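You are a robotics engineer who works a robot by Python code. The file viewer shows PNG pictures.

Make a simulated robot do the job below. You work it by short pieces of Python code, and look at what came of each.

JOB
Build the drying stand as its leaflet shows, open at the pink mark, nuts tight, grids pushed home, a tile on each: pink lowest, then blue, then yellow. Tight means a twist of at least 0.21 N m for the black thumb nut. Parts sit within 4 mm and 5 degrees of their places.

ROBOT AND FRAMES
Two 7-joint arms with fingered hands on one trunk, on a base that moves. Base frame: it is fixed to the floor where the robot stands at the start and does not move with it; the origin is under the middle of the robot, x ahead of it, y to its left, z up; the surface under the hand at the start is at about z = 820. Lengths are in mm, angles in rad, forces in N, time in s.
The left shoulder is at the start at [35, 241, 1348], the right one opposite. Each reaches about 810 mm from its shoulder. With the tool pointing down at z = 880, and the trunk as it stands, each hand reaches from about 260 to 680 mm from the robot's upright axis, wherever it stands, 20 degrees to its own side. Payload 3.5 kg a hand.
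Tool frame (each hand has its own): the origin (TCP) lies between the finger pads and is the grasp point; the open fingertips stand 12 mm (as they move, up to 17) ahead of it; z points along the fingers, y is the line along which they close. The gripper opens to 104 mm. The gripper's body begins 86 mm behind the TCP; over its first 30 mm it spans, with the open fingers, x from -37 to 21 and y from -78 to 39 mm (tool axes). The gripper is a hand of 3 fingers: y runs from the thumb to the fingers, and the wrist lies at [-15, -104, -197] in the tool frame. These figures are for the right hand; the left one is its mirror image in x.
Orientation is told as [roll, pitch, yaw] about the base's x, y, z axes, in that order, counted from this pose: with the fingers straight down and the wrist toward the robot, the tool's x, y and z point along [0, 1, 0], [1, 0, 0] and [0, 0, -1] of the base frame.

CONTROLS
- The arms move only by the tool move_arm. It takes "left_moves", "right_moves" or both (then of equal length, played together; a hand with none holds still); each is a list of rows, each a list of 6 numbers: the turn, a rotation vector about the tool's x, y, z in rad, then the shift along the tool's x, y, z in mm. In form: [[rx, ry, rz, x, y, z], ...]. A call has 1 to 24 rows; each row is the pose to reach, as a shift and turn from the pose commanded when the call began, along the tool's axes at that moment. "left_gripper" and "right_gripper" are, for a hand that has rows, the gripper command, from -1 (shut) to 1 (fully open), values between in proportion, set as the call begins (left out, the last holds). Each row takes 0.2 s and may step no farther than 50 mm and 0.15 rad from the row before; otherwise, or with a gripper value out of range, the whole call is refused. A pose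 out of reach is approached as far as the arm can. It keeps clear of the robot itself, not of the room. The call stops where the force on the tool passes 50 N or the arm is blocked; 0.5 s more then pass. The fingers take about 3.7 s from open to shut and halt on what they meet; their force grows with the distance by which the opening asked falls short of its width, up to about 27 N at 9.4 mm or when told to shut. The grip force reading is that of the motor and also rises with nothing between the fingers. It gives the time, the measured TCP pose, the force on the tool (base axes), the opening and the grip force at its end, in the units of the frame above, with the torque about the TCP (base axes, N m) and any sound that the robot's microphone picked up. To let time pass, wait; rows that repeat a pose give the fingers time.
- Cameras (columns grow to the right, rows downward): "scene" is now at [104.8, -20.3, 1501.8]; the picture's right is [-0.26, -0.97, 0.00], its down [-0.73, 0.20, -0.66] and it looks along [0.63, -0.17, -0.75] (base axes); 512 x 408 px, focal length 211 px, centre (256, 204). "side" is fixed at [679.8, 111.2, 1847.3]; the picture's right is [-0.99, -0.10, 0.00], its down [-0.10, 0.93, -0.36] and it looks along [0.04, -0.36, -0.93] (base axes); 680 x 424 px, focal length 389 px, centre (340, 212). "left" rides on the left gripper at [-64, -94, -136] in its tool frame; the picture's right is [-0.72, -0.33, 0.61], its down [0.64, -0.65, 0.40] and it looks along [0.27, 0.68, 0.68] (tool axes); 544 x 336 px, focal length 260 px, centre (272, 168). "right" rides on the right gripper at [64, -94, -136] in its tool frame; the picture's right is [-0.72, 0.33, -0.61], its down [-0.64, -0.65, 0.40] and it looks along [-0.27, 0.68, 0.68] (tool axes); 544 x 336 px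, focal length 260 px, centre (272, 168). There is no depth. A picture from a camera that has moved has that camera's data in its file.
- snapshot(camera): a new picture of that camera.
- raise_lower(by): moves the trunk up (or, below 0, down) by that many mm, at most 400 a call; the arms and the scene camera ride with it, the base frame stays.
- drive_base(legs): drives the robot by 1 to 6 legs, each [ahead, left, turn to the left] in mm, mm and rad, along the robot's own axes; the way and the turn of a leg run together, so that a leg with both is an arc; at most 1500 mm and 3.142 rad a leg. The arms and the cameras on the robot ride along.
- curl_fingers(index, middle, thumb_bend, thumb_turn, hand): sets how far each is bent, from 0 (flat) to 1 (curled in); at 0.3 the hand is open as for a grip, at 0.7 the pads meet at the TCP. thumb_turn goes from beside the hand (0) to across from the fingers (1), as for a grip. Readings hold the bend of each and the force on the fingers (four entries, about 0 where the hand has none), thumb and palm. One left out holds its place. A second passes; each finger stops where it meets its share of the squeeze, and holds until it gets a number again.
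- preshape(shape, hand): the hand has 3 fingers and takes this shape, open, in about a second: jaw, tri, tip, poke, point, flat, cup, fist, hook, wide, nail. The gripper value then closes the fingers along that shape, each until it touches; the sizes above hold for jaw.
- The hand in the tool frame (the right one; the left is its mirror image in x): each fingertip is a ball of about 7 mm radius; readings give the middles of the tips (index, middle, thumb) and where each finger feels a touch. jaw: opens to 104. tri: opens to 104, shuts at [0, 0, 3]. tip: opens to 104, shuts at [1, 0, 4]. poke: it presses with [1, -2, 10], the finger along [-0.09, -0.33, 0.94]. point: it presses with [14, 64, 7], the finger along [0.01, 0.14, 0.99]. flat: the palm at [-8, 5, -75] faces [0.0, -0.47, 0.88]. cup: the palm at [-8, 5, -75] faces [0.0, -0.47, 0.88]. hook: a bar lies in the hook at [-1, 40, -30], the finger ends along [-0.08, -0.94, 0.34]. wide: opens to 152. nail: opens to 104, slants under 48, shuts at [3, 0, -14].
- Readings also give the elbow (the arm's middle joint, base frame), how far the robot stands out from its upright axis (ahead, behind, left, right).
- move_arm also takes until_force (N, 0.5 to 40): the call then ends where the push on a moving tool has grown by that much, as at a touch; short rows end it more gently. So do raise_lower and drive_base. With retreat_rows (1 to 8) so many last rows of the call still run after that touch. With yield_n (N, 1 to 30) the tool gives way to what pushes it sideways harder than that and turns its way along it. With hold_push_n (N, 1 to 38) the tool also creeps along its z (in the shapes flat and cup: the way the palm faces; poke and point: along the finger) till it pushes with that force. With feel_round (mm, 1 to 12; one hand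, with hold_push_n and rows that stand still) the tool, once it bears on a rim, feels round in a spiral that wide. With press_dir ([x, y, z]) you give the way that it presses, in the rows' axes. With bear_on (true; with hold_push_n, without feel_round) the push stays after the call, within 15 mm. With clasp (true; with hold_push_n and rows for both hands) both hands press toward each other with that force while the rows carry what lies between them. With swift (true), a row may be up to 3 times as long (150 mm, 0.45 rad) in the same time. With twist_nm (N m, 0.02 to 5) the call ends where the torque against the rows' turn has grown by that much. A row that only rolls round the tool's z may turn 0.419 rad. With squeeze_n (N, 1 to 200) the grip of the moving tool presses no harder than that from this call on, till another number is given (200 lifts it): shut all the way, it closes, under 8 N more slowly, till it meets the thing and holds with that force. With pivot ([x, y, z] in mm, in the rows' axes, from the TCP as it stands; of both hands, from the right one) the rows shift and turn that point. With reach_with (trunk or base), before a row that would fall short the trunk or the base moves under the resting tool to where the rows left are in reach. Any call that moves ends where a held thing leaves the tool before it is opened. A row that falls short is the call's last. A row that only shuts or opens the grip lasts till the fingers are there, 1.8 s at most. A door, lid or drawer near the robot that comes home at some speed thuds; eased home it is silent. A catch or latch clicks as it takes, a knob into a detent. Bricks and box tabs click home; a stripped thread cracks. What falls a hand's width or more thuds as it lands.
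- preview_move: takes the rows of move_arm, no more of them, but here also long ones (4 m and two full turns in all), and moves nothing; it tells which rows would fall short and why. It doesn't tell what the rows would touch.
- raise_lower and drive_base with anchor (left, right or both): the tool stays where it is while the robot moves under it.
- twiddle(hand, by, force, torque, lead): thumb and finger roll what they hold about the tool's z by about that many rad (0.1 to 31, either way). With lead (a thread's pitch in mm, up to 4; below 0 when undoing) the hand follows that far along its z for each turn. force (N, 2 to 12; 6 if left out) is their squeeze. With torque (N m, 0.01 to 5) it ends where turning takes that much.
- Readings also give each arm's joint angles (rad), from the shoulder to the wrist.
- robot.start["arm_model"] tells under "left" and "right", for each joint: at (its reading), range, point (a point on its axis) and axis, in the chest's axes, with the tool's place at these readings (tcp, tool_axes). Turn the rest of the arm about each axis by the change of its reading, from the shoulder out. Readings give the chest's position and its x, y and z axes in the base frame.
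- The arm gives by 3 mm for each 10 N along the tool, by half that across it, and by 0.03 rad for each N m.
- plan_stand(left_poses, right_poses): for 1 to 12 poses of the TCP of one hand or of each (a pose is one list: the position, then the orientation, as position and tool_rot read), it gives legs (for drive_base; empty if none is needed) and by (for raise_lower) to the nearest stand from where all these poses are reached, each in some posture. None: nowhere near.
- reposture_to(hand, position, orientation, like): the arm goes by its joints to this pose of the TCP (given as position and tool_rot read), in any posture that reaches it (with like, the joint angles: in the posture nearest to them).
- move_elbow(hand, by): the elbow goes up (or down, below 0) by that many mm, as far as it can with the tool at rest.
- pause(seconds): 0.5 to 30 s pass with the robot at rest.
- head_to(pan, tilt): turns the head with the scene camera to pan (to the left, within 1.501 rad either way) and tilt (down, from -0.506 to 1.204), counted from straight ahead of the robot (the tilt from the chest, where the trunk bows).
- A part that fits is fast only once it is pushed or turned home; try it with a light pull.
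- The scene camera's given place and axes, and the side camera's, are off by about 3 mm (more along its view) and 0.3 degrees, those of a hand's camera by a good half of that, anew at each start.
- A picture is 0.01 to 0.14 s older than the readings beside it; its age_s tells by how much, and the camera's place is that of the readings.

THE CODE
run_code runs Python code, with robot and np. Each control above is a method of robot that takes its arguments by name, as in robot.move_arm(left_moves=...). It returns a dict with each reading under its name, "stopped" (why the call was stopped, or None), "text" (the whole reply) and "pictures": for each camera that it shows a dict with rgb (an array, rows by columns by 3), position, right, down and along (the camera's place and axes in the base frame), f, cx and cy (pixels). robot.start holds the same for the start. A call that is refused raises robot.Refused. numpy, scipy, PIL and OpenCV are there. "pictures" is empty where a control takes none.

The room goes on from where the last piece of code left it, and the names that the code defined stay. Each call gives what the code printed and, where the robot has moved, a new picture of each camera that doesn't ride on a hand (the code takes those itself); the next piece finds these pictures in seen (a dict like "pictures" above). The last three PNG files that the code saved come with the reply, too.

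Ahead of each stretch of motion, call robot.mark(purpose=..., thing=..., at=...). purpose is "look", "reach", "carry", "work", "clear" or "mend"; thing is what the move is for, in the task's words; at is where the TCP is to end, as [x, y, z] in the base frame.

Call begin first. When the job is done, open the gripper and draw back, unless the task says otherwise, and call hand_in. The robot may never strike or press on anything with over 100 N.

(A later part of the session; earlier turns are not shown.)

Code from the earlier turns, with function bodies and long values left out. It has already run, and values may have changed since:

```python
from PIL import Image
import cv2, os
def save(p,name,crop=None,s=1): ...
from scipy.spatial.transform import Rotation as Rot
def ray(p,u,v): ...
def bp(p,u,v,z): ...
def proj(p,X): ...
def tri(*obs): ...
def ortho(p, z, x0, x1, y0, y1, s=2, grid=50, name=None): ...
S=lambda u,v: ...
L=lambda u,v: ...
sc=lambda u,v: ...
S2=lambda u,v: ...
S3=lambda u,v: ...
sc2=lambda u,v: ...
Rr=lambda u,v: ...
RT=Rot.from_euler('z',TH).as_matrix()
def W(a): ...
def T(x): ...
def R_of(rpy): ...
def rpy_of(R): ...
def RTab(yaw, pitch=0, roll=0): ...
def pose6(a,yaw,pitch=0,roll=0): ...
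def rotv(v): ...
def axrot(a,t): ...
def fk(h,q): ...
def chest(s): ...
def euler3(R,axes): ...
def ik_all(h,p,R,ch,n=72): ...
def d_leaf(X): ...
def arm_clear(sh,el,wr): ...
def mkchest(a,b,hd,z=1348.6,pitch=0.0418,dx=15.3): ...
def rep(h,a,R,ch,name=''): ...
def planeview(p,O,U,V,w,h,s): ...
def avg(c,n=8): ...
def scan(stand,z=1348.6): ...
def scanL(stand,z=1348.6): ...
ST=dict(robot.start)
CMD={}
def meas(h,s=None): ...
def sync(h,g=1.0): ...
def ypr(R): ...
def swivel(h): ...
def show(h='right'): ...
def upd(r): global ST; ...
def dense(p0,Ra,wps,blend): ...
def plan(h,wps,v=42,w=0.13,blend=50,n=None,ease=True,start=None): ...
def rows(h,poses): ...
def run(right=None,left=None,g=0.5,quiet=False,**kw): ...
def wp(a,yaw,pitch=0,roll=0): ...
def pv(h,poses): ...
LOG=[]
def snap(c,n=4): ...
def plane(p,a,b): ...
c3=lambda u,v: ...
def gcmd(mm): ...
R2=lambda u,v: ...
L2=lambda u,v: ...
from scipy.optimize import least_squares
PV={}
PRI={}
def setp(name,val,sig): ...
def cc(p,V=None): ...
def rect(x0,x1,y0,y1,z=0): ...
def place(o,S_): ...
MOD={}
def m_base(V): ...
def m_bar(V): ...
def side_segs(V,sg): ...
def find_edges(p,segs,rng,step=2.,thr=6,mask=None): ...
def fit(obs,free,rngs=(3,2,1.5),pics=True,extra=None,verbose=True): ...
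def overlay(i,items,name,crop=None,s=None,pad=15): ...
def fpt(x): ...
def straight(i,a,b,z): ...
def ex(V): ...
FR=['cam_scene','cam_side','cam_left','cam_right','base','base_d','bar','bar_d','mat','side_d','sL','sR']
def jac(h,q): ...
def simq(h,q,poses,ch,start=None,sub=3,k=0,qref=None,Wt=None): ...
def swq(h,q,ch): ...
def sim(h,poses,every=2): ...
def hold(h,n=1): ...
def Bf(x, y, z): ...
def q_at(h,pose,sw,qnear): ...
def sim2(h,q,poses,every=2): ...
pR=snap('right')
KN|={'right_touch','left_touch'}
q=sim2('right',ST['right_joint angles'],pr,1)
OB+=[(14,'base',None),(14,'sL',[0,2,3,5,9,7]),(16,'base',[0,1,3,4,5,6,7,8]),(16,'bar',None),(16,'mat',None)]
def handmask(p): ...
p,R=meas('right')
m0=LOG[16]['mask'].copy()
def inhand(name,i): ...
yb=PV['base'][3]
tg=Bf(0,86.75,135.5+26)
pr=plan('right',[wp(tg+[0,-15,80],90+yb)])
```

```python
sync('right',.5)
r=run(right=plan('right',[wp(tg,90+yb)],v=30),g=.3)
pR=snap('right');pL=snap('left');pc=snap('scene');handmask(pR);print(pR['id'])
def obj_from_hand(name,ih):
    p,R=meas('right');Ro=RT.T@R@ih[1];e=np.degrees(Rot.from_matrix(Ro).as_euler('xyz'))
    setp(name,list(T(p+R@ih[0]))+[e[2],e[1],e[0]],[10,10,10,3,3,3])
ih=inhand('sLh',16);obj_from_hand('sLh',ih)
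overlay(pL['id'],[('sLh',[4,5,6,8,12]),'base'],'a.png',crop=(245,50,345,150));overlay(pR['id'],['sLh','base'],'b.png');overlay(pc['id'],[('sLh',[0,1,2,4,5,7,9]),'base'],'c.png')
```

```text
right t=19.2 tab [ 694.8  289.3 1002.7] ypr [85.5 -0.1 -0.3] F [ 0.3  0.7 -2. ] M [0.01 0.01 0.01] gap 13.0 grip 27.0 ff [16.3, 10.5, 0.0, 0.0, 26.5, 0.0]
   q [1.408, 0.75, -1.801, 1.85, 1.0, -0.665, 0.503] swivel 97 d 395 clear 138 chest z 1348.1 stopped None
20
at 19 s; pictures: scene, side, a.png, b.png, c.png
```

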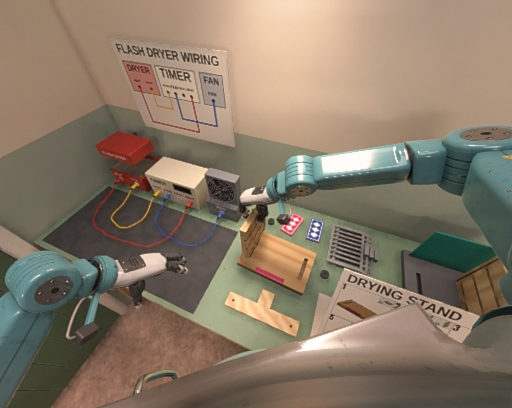

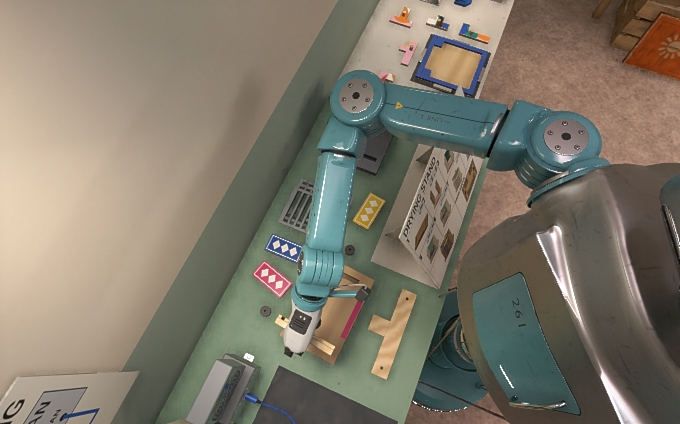

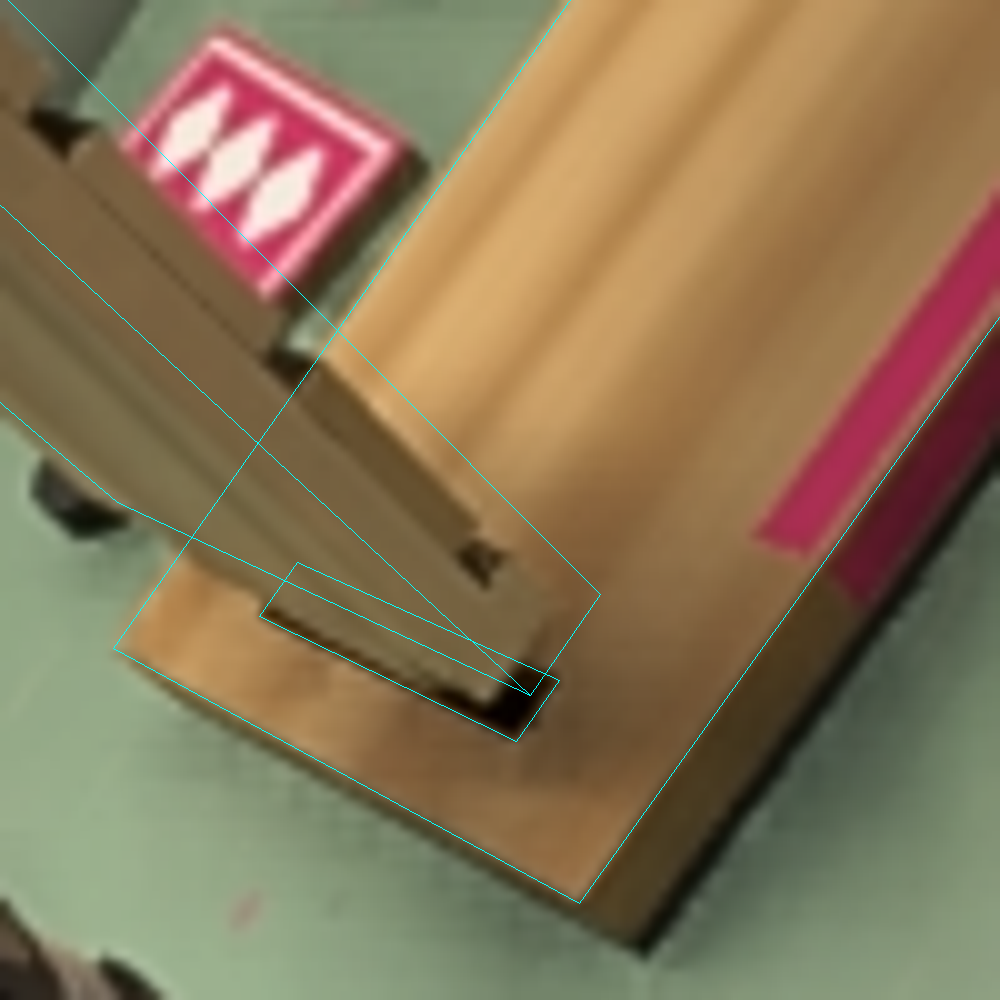

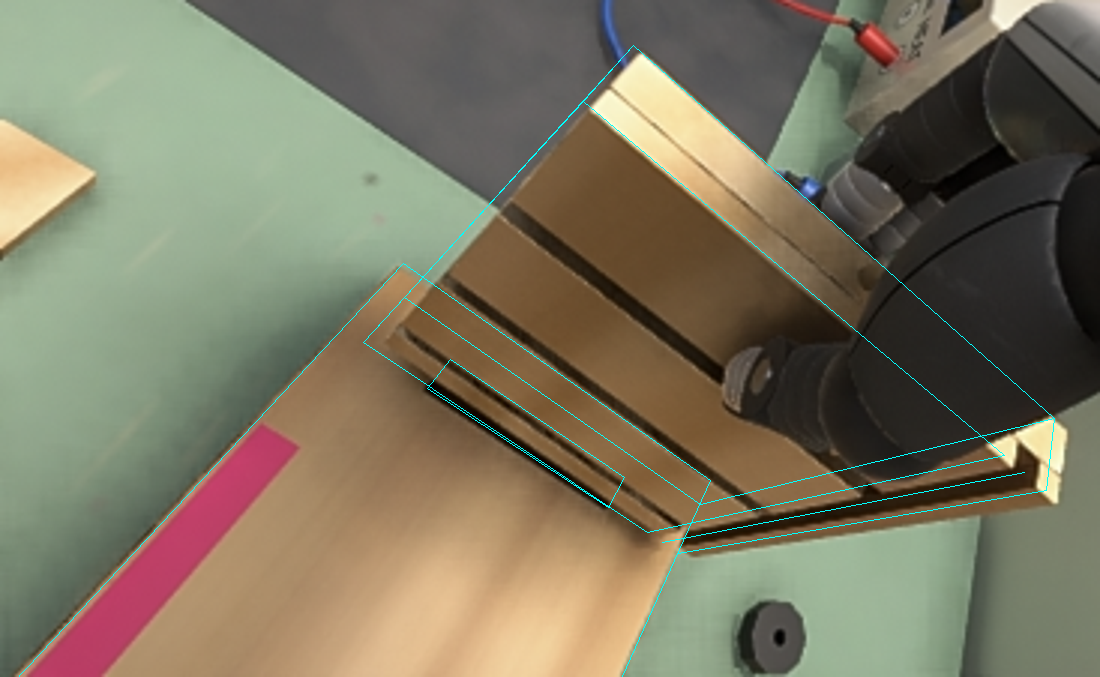

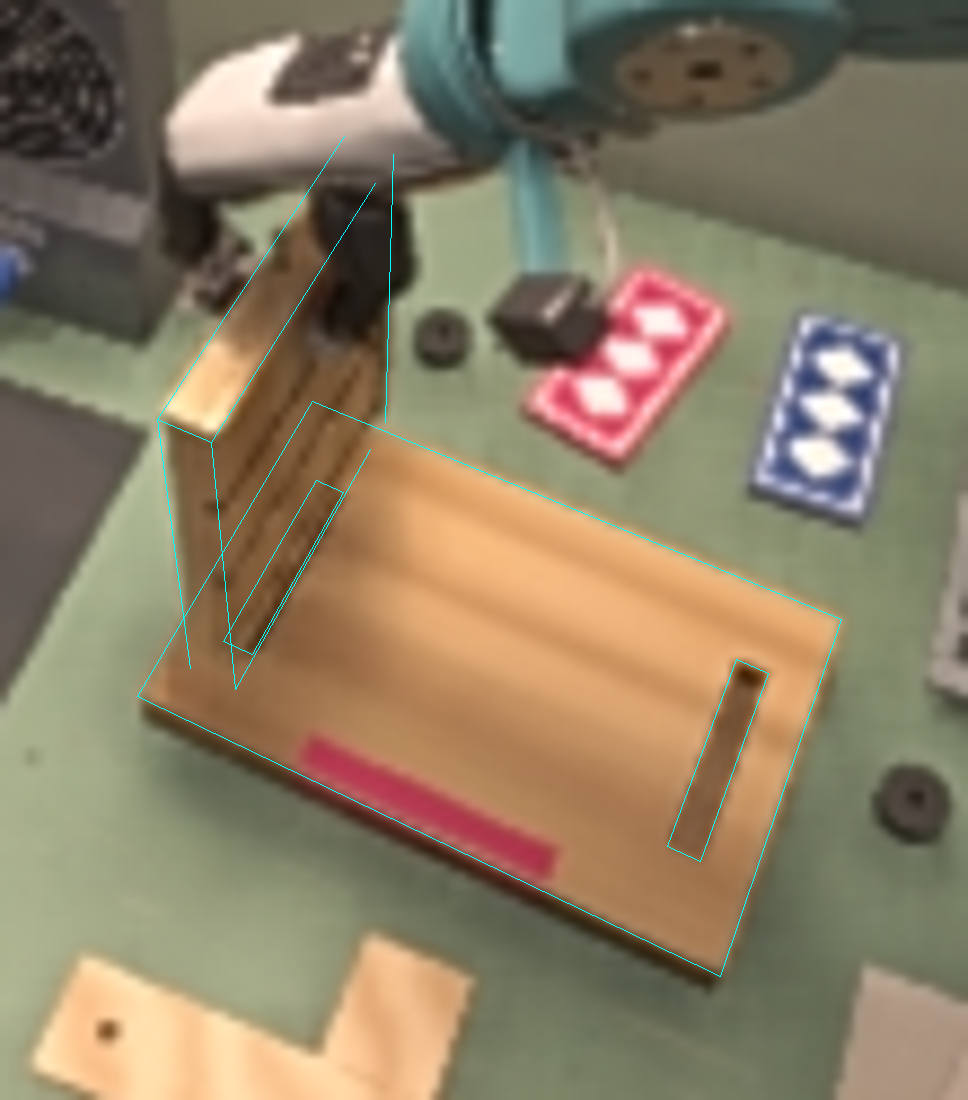

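```python
print(ST['right_fingertips'],ST.get('right_touch'))
Image.fromarray(np.concatenate([LOG[i]['rgb'][110:305,110:370] for i in (15,16,20)],0)).resize((260*3,195*9),Image.BICUBIC).save('c.png')
def ptfit(name,pts):
    def f(x):
        V=dict(PV);V[name]=x;Sg=MOD[name](V)
        return np.concatenate([(proj(cc(LOG[i]),Sg[k][e])-uv)/.5 for i,k,e,uv in pts]+[(x-PRI[name][0])/PRI[name][1]])
    s=least_squares(f,PV[name]);PV[name]=s.x;print(name,s.x,np.round(s.fun[:2*len(pts)]*.5,1))
ptfit('sLh',[(21,4,1,(245+48.6,50+70.3)),(21,5,1,(245+55.5,50+60.7))])
fit([(20,'sLh',[0,1,2,3,5,7,9,10,11]),(21,'sLh',[0,1,2,4,5,6,8,12]),(22,'sLh',[4,5,2])],['sLh'],pics=False,rngs=(4,3,2,1.2))
print(inhand('sLh',20))
overlay(21,[('sLh',[0,1,2,4,5,6,8,12])],'a.png');overlay(20,['sLh','base'],'b.png')
```

```text
[[3.5, 14.7, 3.0], [-9.9, 13.4, 2.8], [-1.9, -12.9, 3.1]] [[3.3, 9.8, 3.3], [-9.8, 10.4, 3.2], [-2.7, -8.5, 3.1]]
sLh [ 698.782  295.088 1029.971   -4.613   -0.608   -0.28 ] [-0.1  0.1  0.1 -0.1]
sLh [698.1, 292.32, 1028.33, -5.48, -0.2, 0.07] +-[0.19, 0.12, 0.14, 0.11, 0.1, 0.07]
rms [(20, 'sLh', 0.26), (21, 'sLh', 0.44), (22, 'sLh', 0.19)]
(array([ -3.19 ,   3.349, -25.622]), array([[-1.   , -0.016, -0.001],
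       [-0.016,  1.   ,  0.001],
       [ 0.001,  0.001, -1.   ]]))
at 19 s; pictures: c.png, a.png, b.png
```

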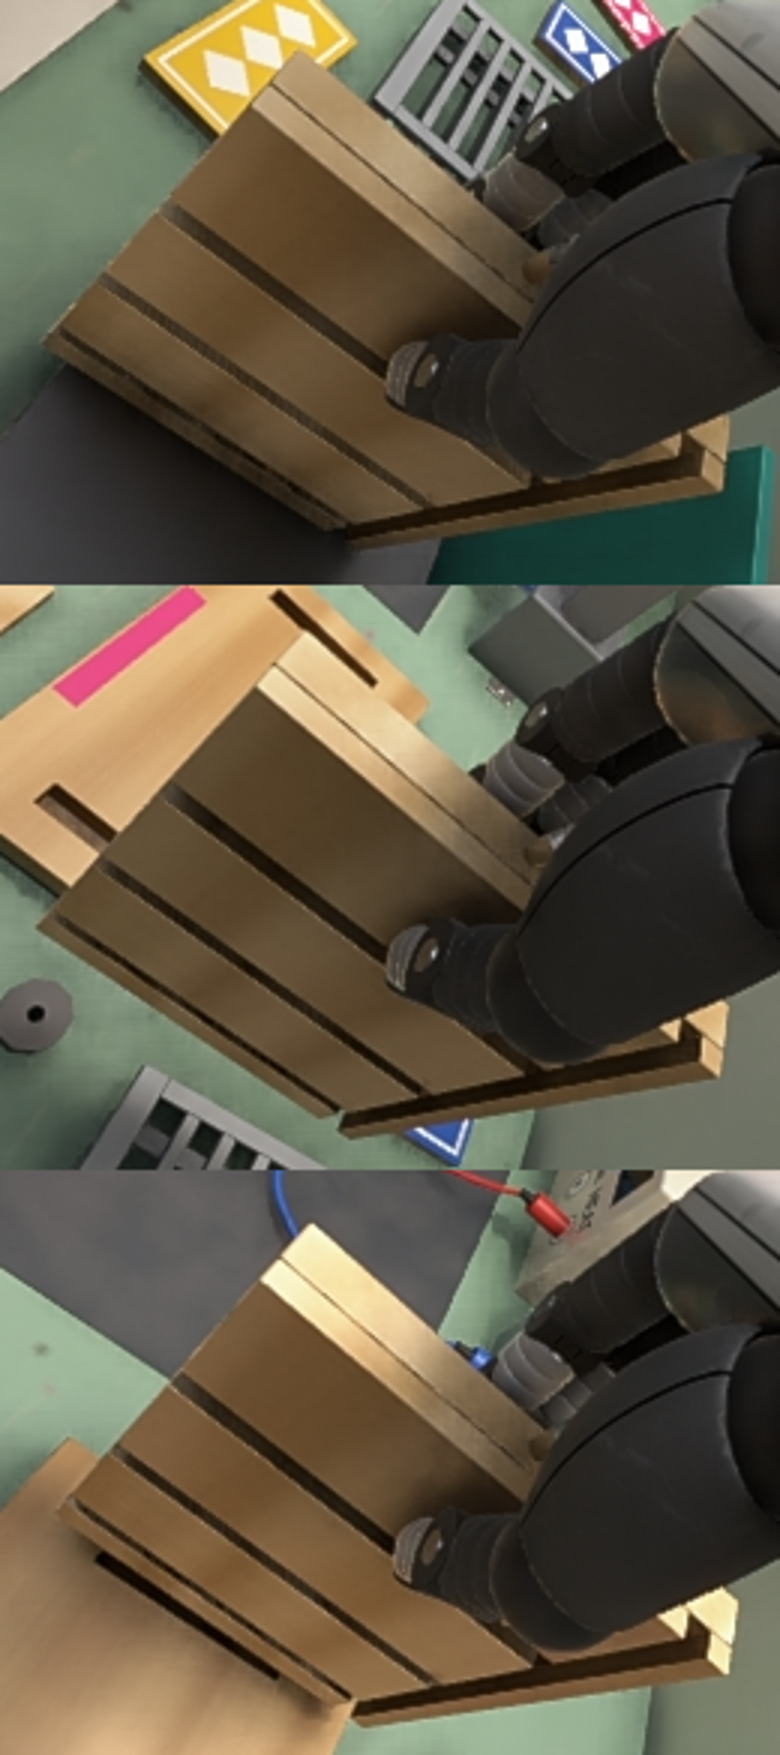

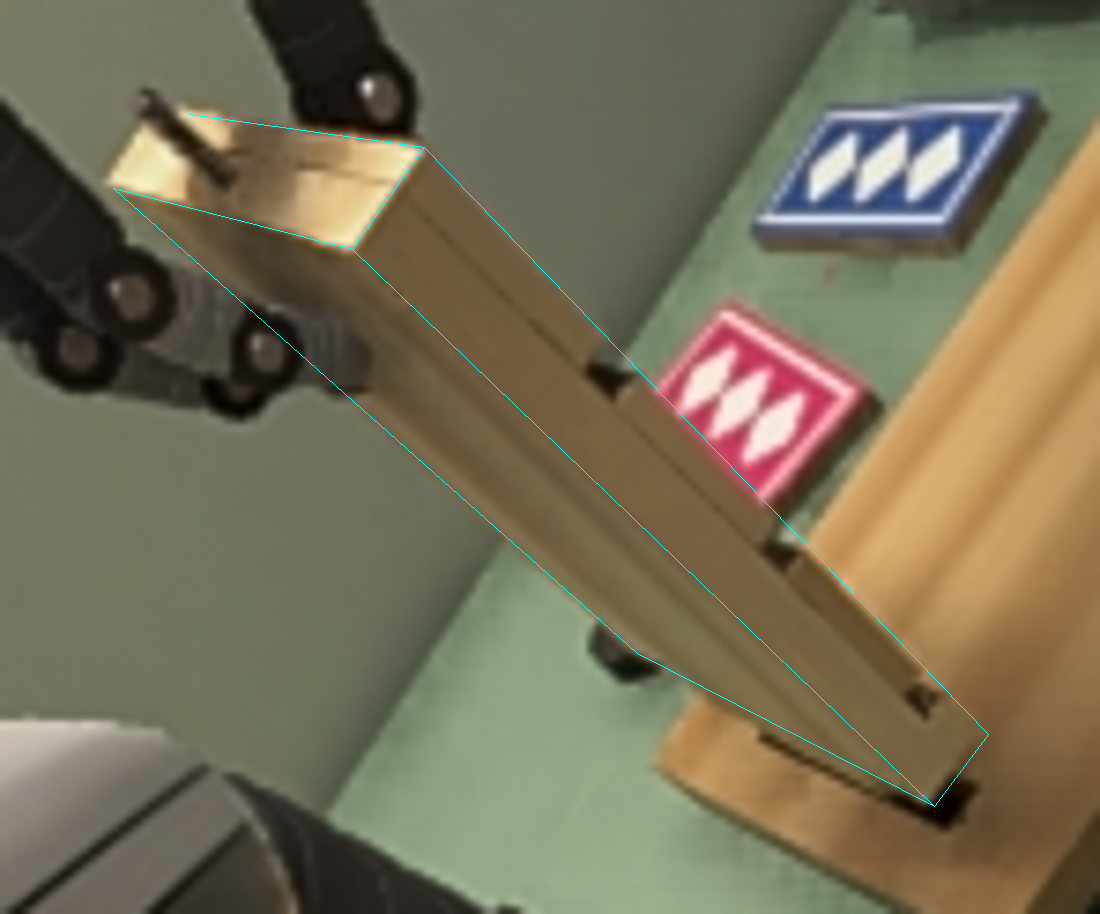

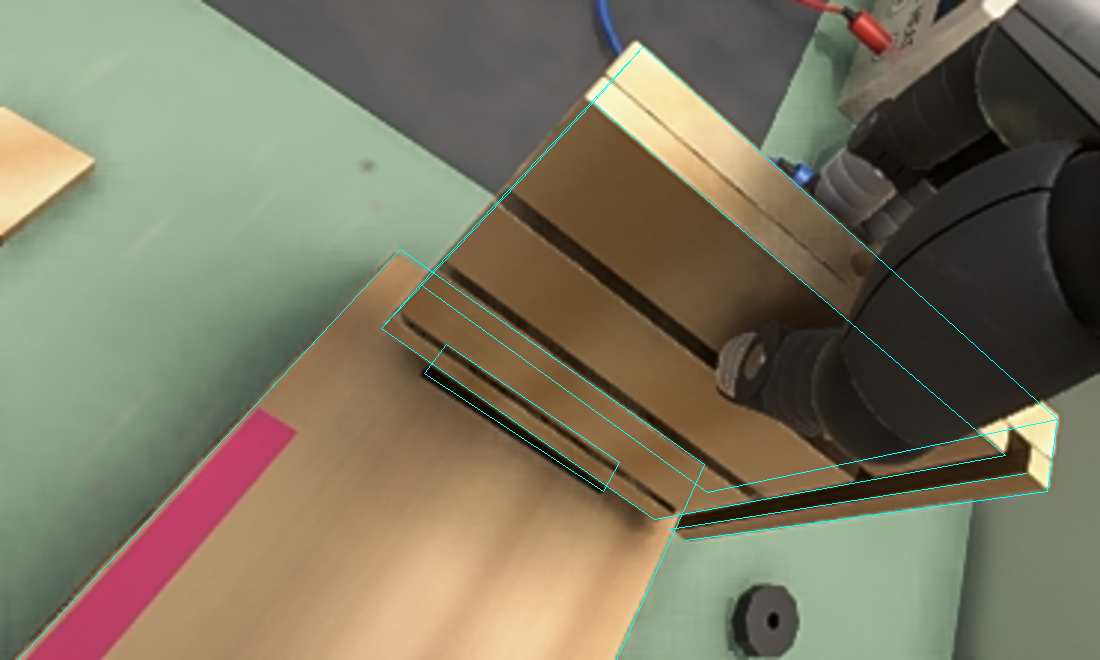

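```python
ptfit('sLh',[(21,4,1,(245+48.6,50+70.3)),(21,5,1,(245+55.5,50+60.7)),(20,0,0,(110+312/3,110+(1222-1170)/3)),(20,1,0,(110+260/3,110+(1278-1170)/3)),(20,5,1,(110+56/3,110+(1511-1170)/3)),(20,3,1,(110+728/3,110+(1478-1170)/3))])
fit([(20,'sLh',[0,1,2,3,5,7,9,10,11]),(21,'sLh',[0,1,2,3,4,5,6,8,12]),(22,'sLh',[4,5,2]),(20,'base',[0,2,7]),(20,'mat',[1]),(21,'base',[0,1,3,8,9,10,11]),(21,'bar',None),(22,'base',[0,2,3]),(22,'bar',None)],['sLh'],rngs=(1.5,1.2,1.2))
def inbase(name,pt):
    o=PV[name];X=T(place(o,[pt])[0]);return Rot.from_euler('z',-np.radians(PV['base'][3])).apply(X-PV['base'][:3])
print('tenon',inbase('sLh',[0,0,-174]),'top',inbase('sLh',[0,0,0]),'yaw',PV['sLh'][3]-yb)
overlay(21,[('sLh',[0,1,2,4,5,6,8,12]),'base'],'a.png',crop=(170,20,340,160));overlay(20,['sLh','base'],'b.png')
```

```text
sLh [ 691.948  317.61  1028.204   16.556   -0.249    0.008] [ 3.7  1.5  0.7  0.7 -5.7 -4.4  5.5  2.6  1.6  0.6  1.   1.8]
sLh [692.79, 316.81, 1028.44, 16.46, 0.45, 0.35] +-[0.28, 0.33, 0.31, 0.23, 0.11, 0.12]
pic20 [0.4089, -0.1561, 0.2498, 0.0011, 0.0022, -0.0004] 
pic21 [-0.036, 0.0316, -0.2638, -0.0004, 0.0006, 0.0003] 
pic22 [-0.1738, 0.0481, -0.154, -0.0005, -0.0006, -0.0001] 
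rms [(20, 'sLh', 0.4), (21, 'sLh', 0.36), (22, 'sLh', 0.59), (20, 'base', 0.2), (20, 'mat', 0.04), (21, 'base', 0.08), (21, 'bar', 0.08), (22, 'base', 0.1), (22, 'bar', 0.07)]
tenon [ -6.143 115.432  13.218] top [ -4.496 114.911 187.21 ] yaw 20.71766426316571
at 19 s; pictures: a.png, b.png
```

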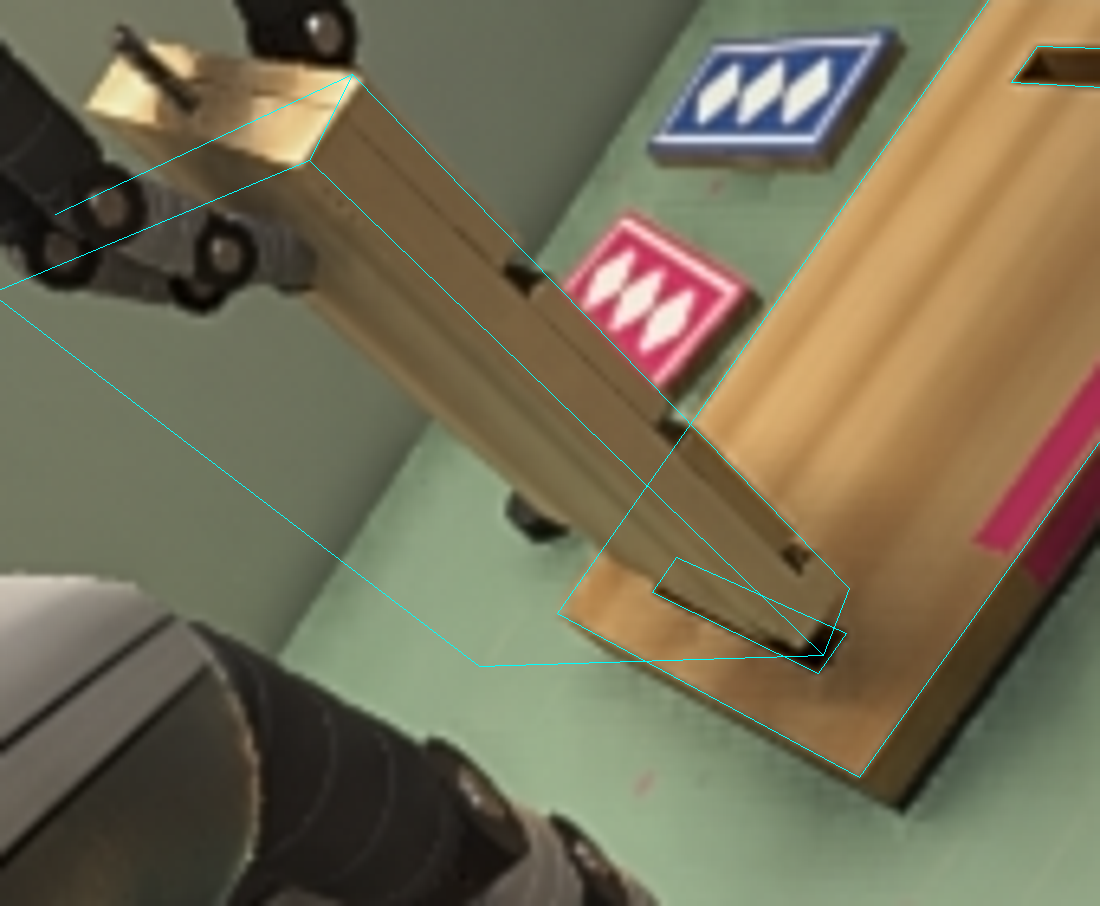

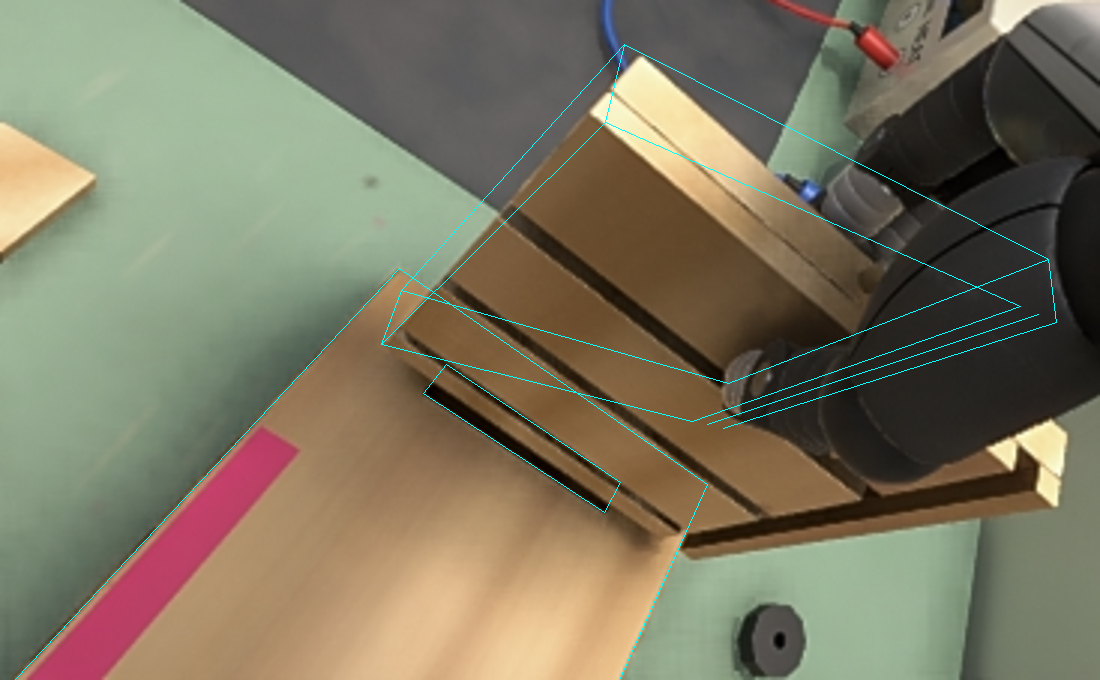

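```python
PV['sLh']=PRI['sLh'][0].copy()
ptfit('sLh',[(21,4,1,(245+48.6,50+70.3)),(21,5,1,(245+55.5,50+60.7)),(20,0,0,(110+312/3,110+(1222-1170)/3)),(20,1,0,(110+260/3,110+(1278-1170)/3)),(20,5,1,(110+56/3,110+(1511-1170)/3)),(20,3,1,(110+728/3,110+(1678-1170)/3))])
fit([(20,'sLh',[0,1,2,3,5,7,9,10,11]),(21,'sLh',[0,1,2,3,4,5,6,8,12]),(22,'sLh',[4,5,2]),(20,'base',[0,2,7]),(20,'mat',[1]),(21,'base',[0,1,3,8,9,10,11]),(21,'bar',None),(22,'base',[0,2,3]),(22,'bar',None)],['sLh'],rngs=(1.5,1.2,1.2))
print('tenon',inbase('sLh',[0,0,-174]),'top',inbase('sLh',[0,0,0]),'yaw',PV['sLh'][3]-yb)
overlay(21,[('sLh',[0,1,2,4,5,6,8,12]),'base'],'a.png',crop=(170,20,340,160));overlay(20,['sLh','base'],'b.png')
```

```text
sLh [ 696.404  292.031 1030.369   -5.741   -0.845    0.602] [ 0.   0.5  0.4  0.3  0.1 -0.  -0.1  0.  -0.2  0.1  0.4  0. ]
sLh [696.59, 292.79, 1029.68, -5.57, -0.92, 0.2] +-[0.24, 0.22, 0.25, 0.1, 0.09, 0.08]
pic20 [0.5649, -0.261, 0.4857, 0.0009, 0.0019, -0.0006] 
pic21 [0.0976, -0.0324, -0.2237, -0.0004, 0.0005, 0.0003] 
pic22 [-0.1309, 0.0712, -0.1158, -0.0005, -0.0004, 0.0001] 
rms [(20, 'sLh', 0.18), (21, 'sLh', 0.19), (22, 'sLh', 0.25), (20, 'base', 0.15), (20, 'mat', 0.04), (21, 'base', 0.1), (21, 'bar', 0.08), (22, 'base', 0.09), (22, 'bar', 0.07)]
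tenon [ 3.888 91.777 14.471] top [  1.079  91.238 188.448] yaw -1.3088141153429538
at 19 s; pictures: a.png, b.png
```

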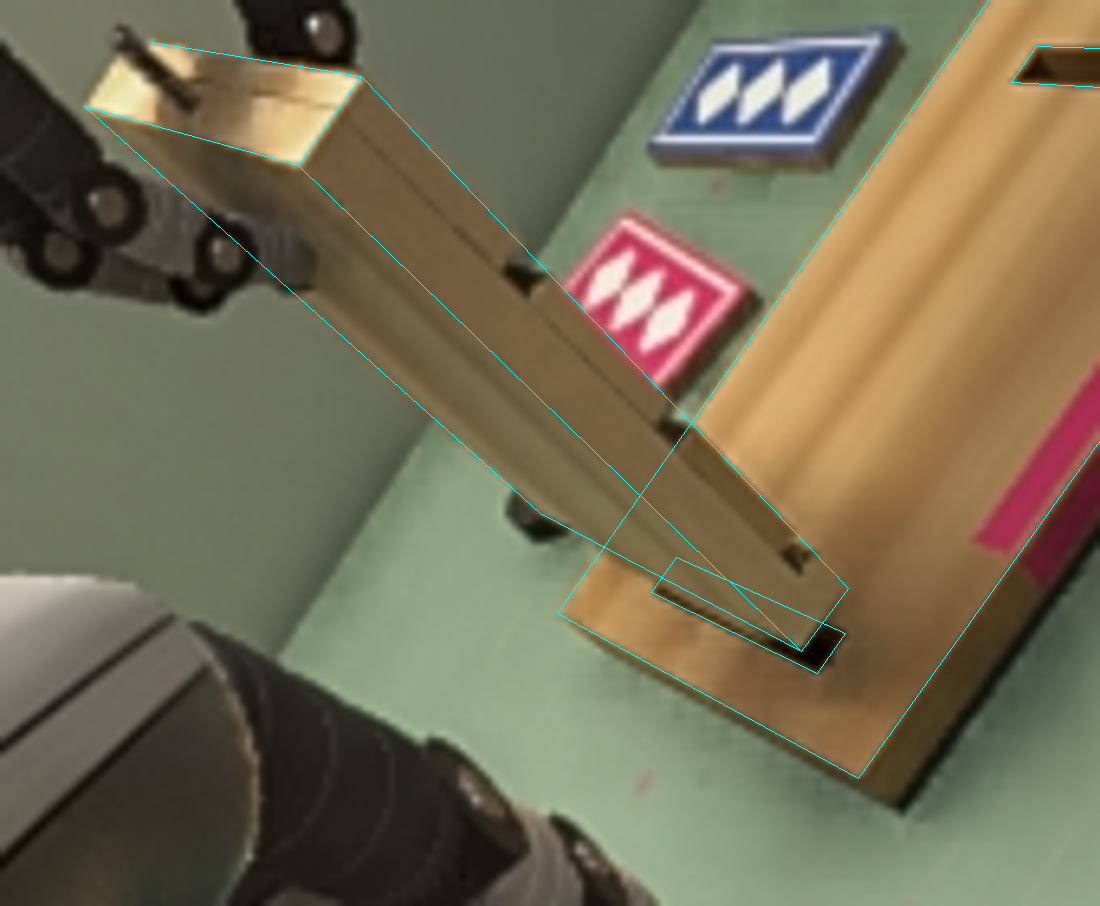

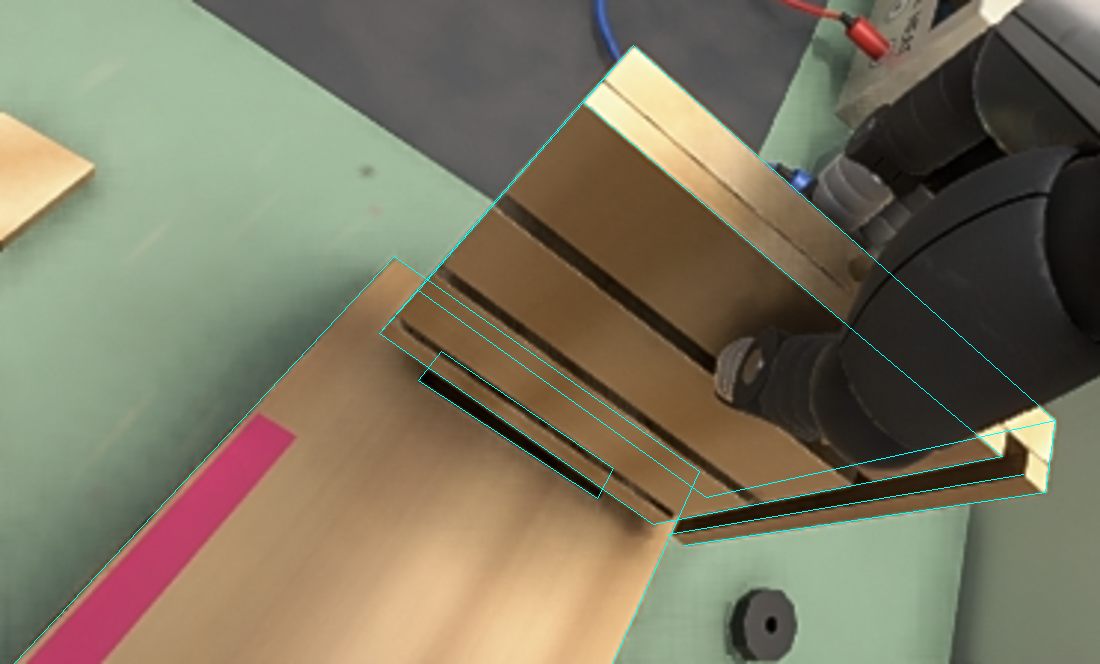

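```python
print(robot.snapshot(camera='left')['text'][:300])
def opose(o):
    o=np.asarray(o,float);ang=np.radians([o[5],o[4],o[3]]) if len(o)>4 else np.radians([0,0,o[3]])
    return W(o[:3]),RT@Rot.from_euler('xyz',ang).as_matrix()
def ovec(p,R):
    e=np.degrees(Rot.from_matrix(RT.T@R).as_euler('xyz'));return np.array(list(T(p))+[e[2],e[1],e[0]])
def tool_for(ocur,otgt,h='right',frm=None):
    p0,Ra=opose(ocur);p1,R1=opose(otgt);p,R=frm or CMD[h];D=R1@Ra.T
    return p1+D@(p-p0),D@R
def Bo(x,y,z,dyaw=0,pitch=0,roll=0): return np.array(list(Bf(x,y,z))+[PV['base'][3]+dyaw,pitch,roll])
ot=Bo(0,90,178.5)
r=run(right=plan('right',[tool_for(PV['sLh'],ot)],v=5,w=.02),g=0);print(r['right_fingertips'])
def look3():
    a=snap('right');handmask(a);b=snap('left');c=snap('scene');return a['id'],b['id'],c['id']
iR,iL,iC=look3()
setp('sLh',ot,[10,10,10,3,3,3])
fit([(iR,'sLh',[0,1,2,3,5,7,9,10,11]),(iL,'sLh',[0,1,2,3,4,5,6,8,12]),(iC,'sLh',[4,5,2]),(iR,'base',[0,2]),(iR,'mat',[1]),(iL,'base',[0,1,3,8,9,10,11]),(iL,'bar',None),(iC,'base',[0,2,3]),(iC,'bar',None)],['sLh'],rngs=(3,2,1.5,1.2))
print('tenon',inbase('sLh',[0,0,-174]),'top',inbase('sLh',[0,0,0]),'yaw',PV['sLh'][3]-yb)
overlay(iL,[('sLh',[0,1,2,4,5,6,8,12]),'base'],'a.png',crop=(170,20,340,160));overlay(iR,['sLh','base'],'b.png')
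```

```text
taken
right t=20.3 tab [693.9 286.8 993.3] ypr [86.8 -0.1  0.9] F [ 0.4 -0.8 -2.1] M [-0.02 -0.01  0.01] gap 13.0 grip 26.7 ff [17.2, 10.0, 0.1, 0.0, 26.3, 0.1]
   q [1.395, 0.749, -1.815, 1.82, 1.045, -0.621, 0.442] swivel 98 d 402 clear 134 chest z 1348.1 stopped None
[[3.5, 14.7, 3.0], [-9.9, 13.4, 2.8], [-1.9, -12.9, 3.1]]
sLh [695.27, 290.97, 1019.62, -4.5, -0.27, 0.13] +-[0.24, 0.24, 0.26, 0.11, 0.09, 0.08]
pic23 [0.0178, 1.1042, -0.2934, -0.0029, 0.0002, -0.002] 
pic24 [0.0138, 0.0027, -0.3025, -0.0005, 0.0006, 0.0] 
pic25 [-0.1281, 0.0315, -0.1503, -0.0005, -0.0005, -0.0] 
rms [(23, 'sLh', 0.13), (24, 'sLh', 0.18), (25, 'sLh', 0.14), (23, 'base', 0.16), (23, 'mat', 0.12), (24, 'base', 0.08), (24, 'bar', 0.09), (25, 'base', 0.1), (25, 'bar', 0.07)]
tenon [ 0.73  89.718  4.39 ] top [ -0.105  89.322 178.387] yaw -0.23810050653063541
at 20 s; pictures: scene, side, a.png, b.png
```

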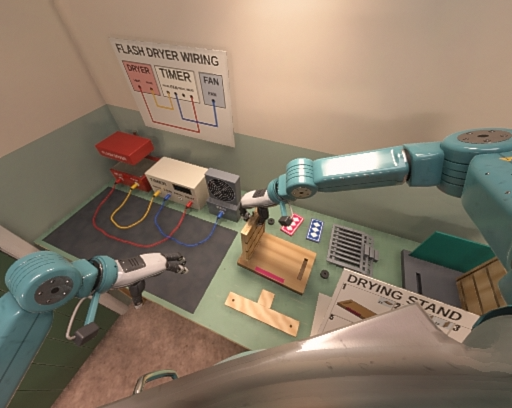

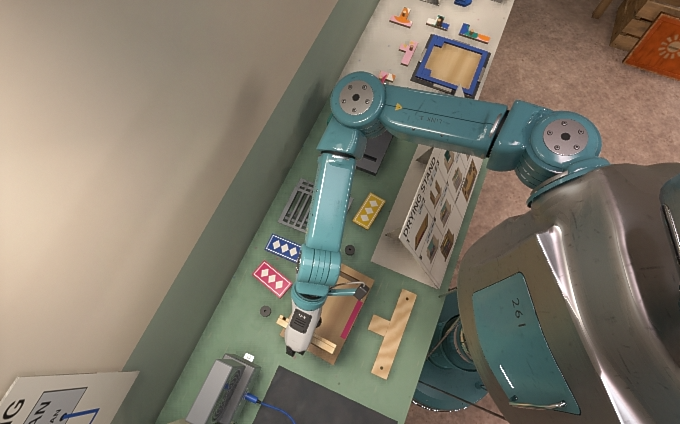

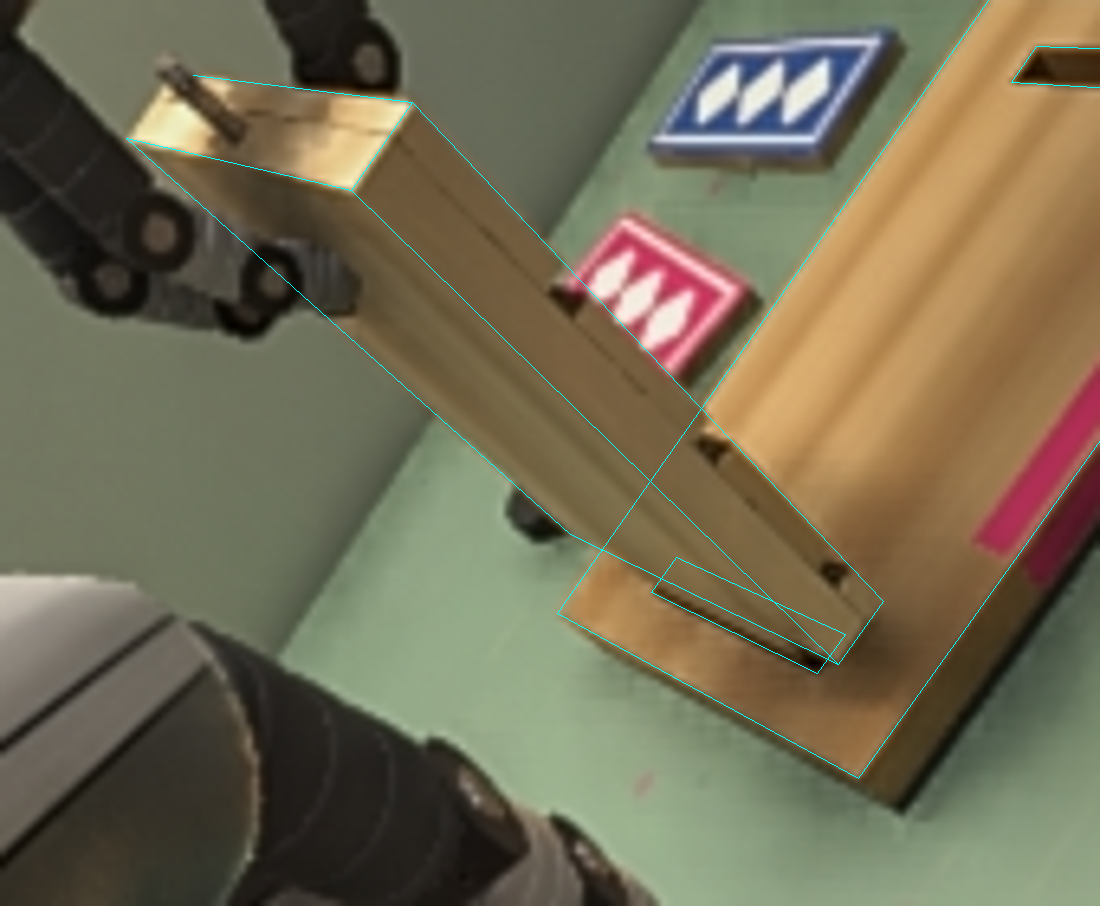

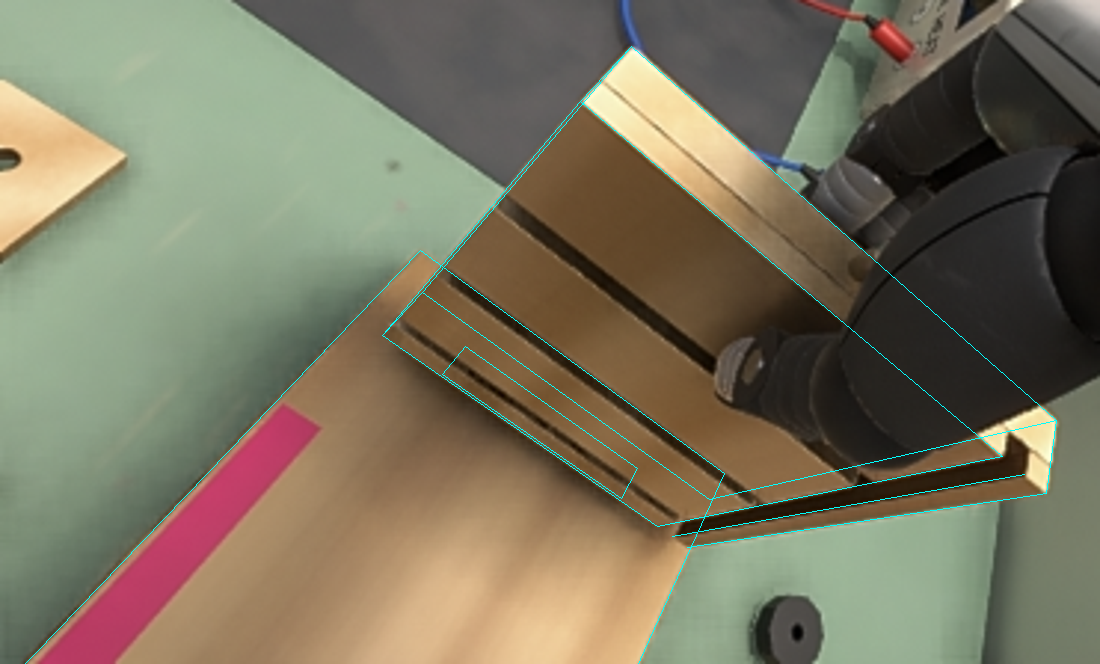

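```python
robot.mark(purpose='work',thing='left side panel',at=W(Bf(0,86.75,134)).tolist())
oc=PV['sLh'].copy()
pr=[tool_for(oc,Bo(0,90,z)) for z in [177,175,173,171,169,167,165,163,161,159,157,155]]
z0=T(meas('right')[0])[2]
r=run(right=pr,g=0,until_force=8);print('top now',178.4+T(meas('right')[0])[2]-z0,r['right_fingertips'])
```

```text
off by [-0.022  2.104  5.906]
right t=22.9 tab [693.6 290.1 975.3] ypr [87.4 -0.2  0.9] F [-1.6  0.2  5.8] M [-0.11  0.04  0.  ] gap 12.7 grip 27.2 ff [16.5, 9.4, 0.0, 0.1, 26.6, 0.0]
   q [1.356, 0.724, -1.82, 1.772, 1.03, -0.586, 0.421] swivel 98 d 412 clear 125 chest z 1349.0 stopped None
top now 160.4389851661764 [[3.5, 14.7, 3.0], [-10.7, 13.6, 2.8], [-1.0, -14.3, 2.9]]
at 23 s; pictures: scene, side
```

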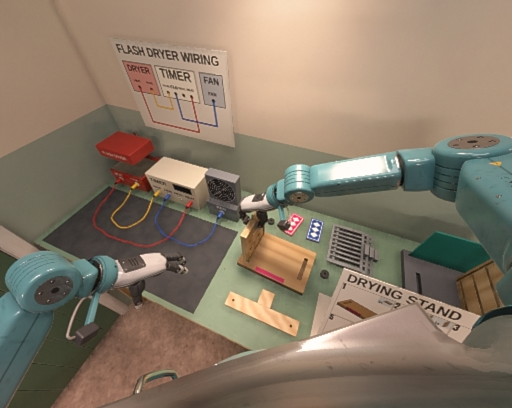

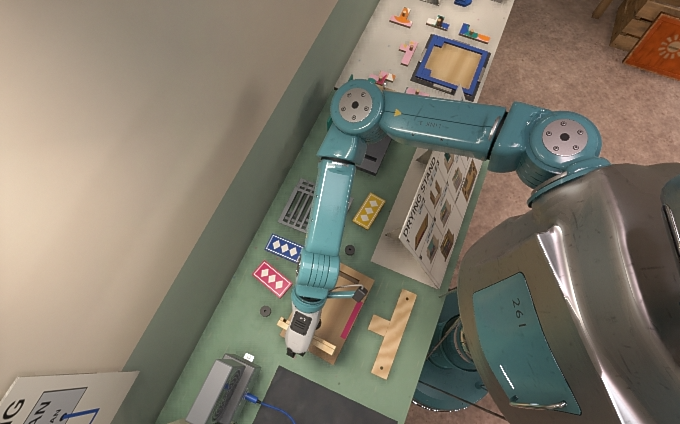

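```python
r=run(right=[tool_for(oc,Bo(0,90-dy,z)) for dy,z in [(2,153),(3.5,150.5),(4.5,148.5)]],g=0,until_force=14);print('top now',178.4+T(meas('right')[0])[2]-z0,r['right_fingertips'])
iR,iL,iC=look3()
setp('sLh',Bo(0,90,160),[10,10,10,3,3,3])
def fitL(iR,iL,iC):
    fit([(iR,'sLh',[0,1,2,3,5,7,10,11]),(iL,'sLh',[0,1,2,3,4,5,6,8,12]),(iC,'sLh',[4,5,2]),(iR,'base',[0,2]),(iR,'mat',[1]),(iL,'base',[0,1,3,8,9,10,11]),(iL,'bar',None),(iC,'base',[0,2,3]),(iC,'bar',None)],['sLh'],rngs=(3,2,1.5,1.2))
    print('foot',inbase('sLh',[0,0,-160]),'top',inbase('sLh',[0,0,0]),'yaw',PV['sLh'][3]-yb)
fitL(iR,iL,iC)
save(LOG[iL],'a.png',(190,30,360,160),7)
```

```text
extra {'stopped in row 1 (right hand)': "the force on the tool changed by as much as was asked; the commanded pose now lies on the row's line, as far along as the tool got"}
right t=24.1 tab [695.8 290.9 973.8] ypr [87.1 -0.2  0.9] F [ 0.1  0.1 -3.2] M [-0.03 -0.05 -0.09] gap 13.1 grip 26.8 ff [17.5, 8.7, 0.0, 0.0, 26.3, 0.0]
   q [1.347, 0.723, -1.812, 1.765, 1.026, -0.586, 0.421] swivel 98 d 413 clear 124 chest z 1348.7 stopped stopped in row 1 (right hand): the force on the tool changed by as much as was asked; the commanded pose now lies on the row's line, as far along as the tool got
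top now 158.85322887588143 [[8.4, 13.7, 3.4], [-11.2, 14.5, 4.6], [0.6, -14.7, 3.0]]
sLh [695.71, 294.42, 1001.68, -3.76, 0.3, -0.83] +-[0.26, 0.26, 0.27, 0.13, 0.11, 0.11]
pic26 [0.431, -0.1426, 0.1151, -0.0007, 0.0019, -0.0009] 
pic27 [0.0556, -0.079, -0.2355, -0.0007, 0.0004, 0.0004] 
pic28 [-0.0359, -0.0472, -0.0911, -0.0002, -0.0003, 0.0007] 
rms [(26, 'sLh', 0.26), (27, 'sLh', 0.23), (28, 'sLh', 0.19), (26, 'base', 0.26), (26, 'mat', 0.09), (27, 'base', 0.09), (27, 'bar', 0.08), (28, 'base', 0.09), (28, 'bar', 0.08)]
foot [-0.719 90.462  0.471] top [  0.086  92.794 160.452] yaw 0.49566149909598956
at 24 s; pictures: scene, side, a.png
```

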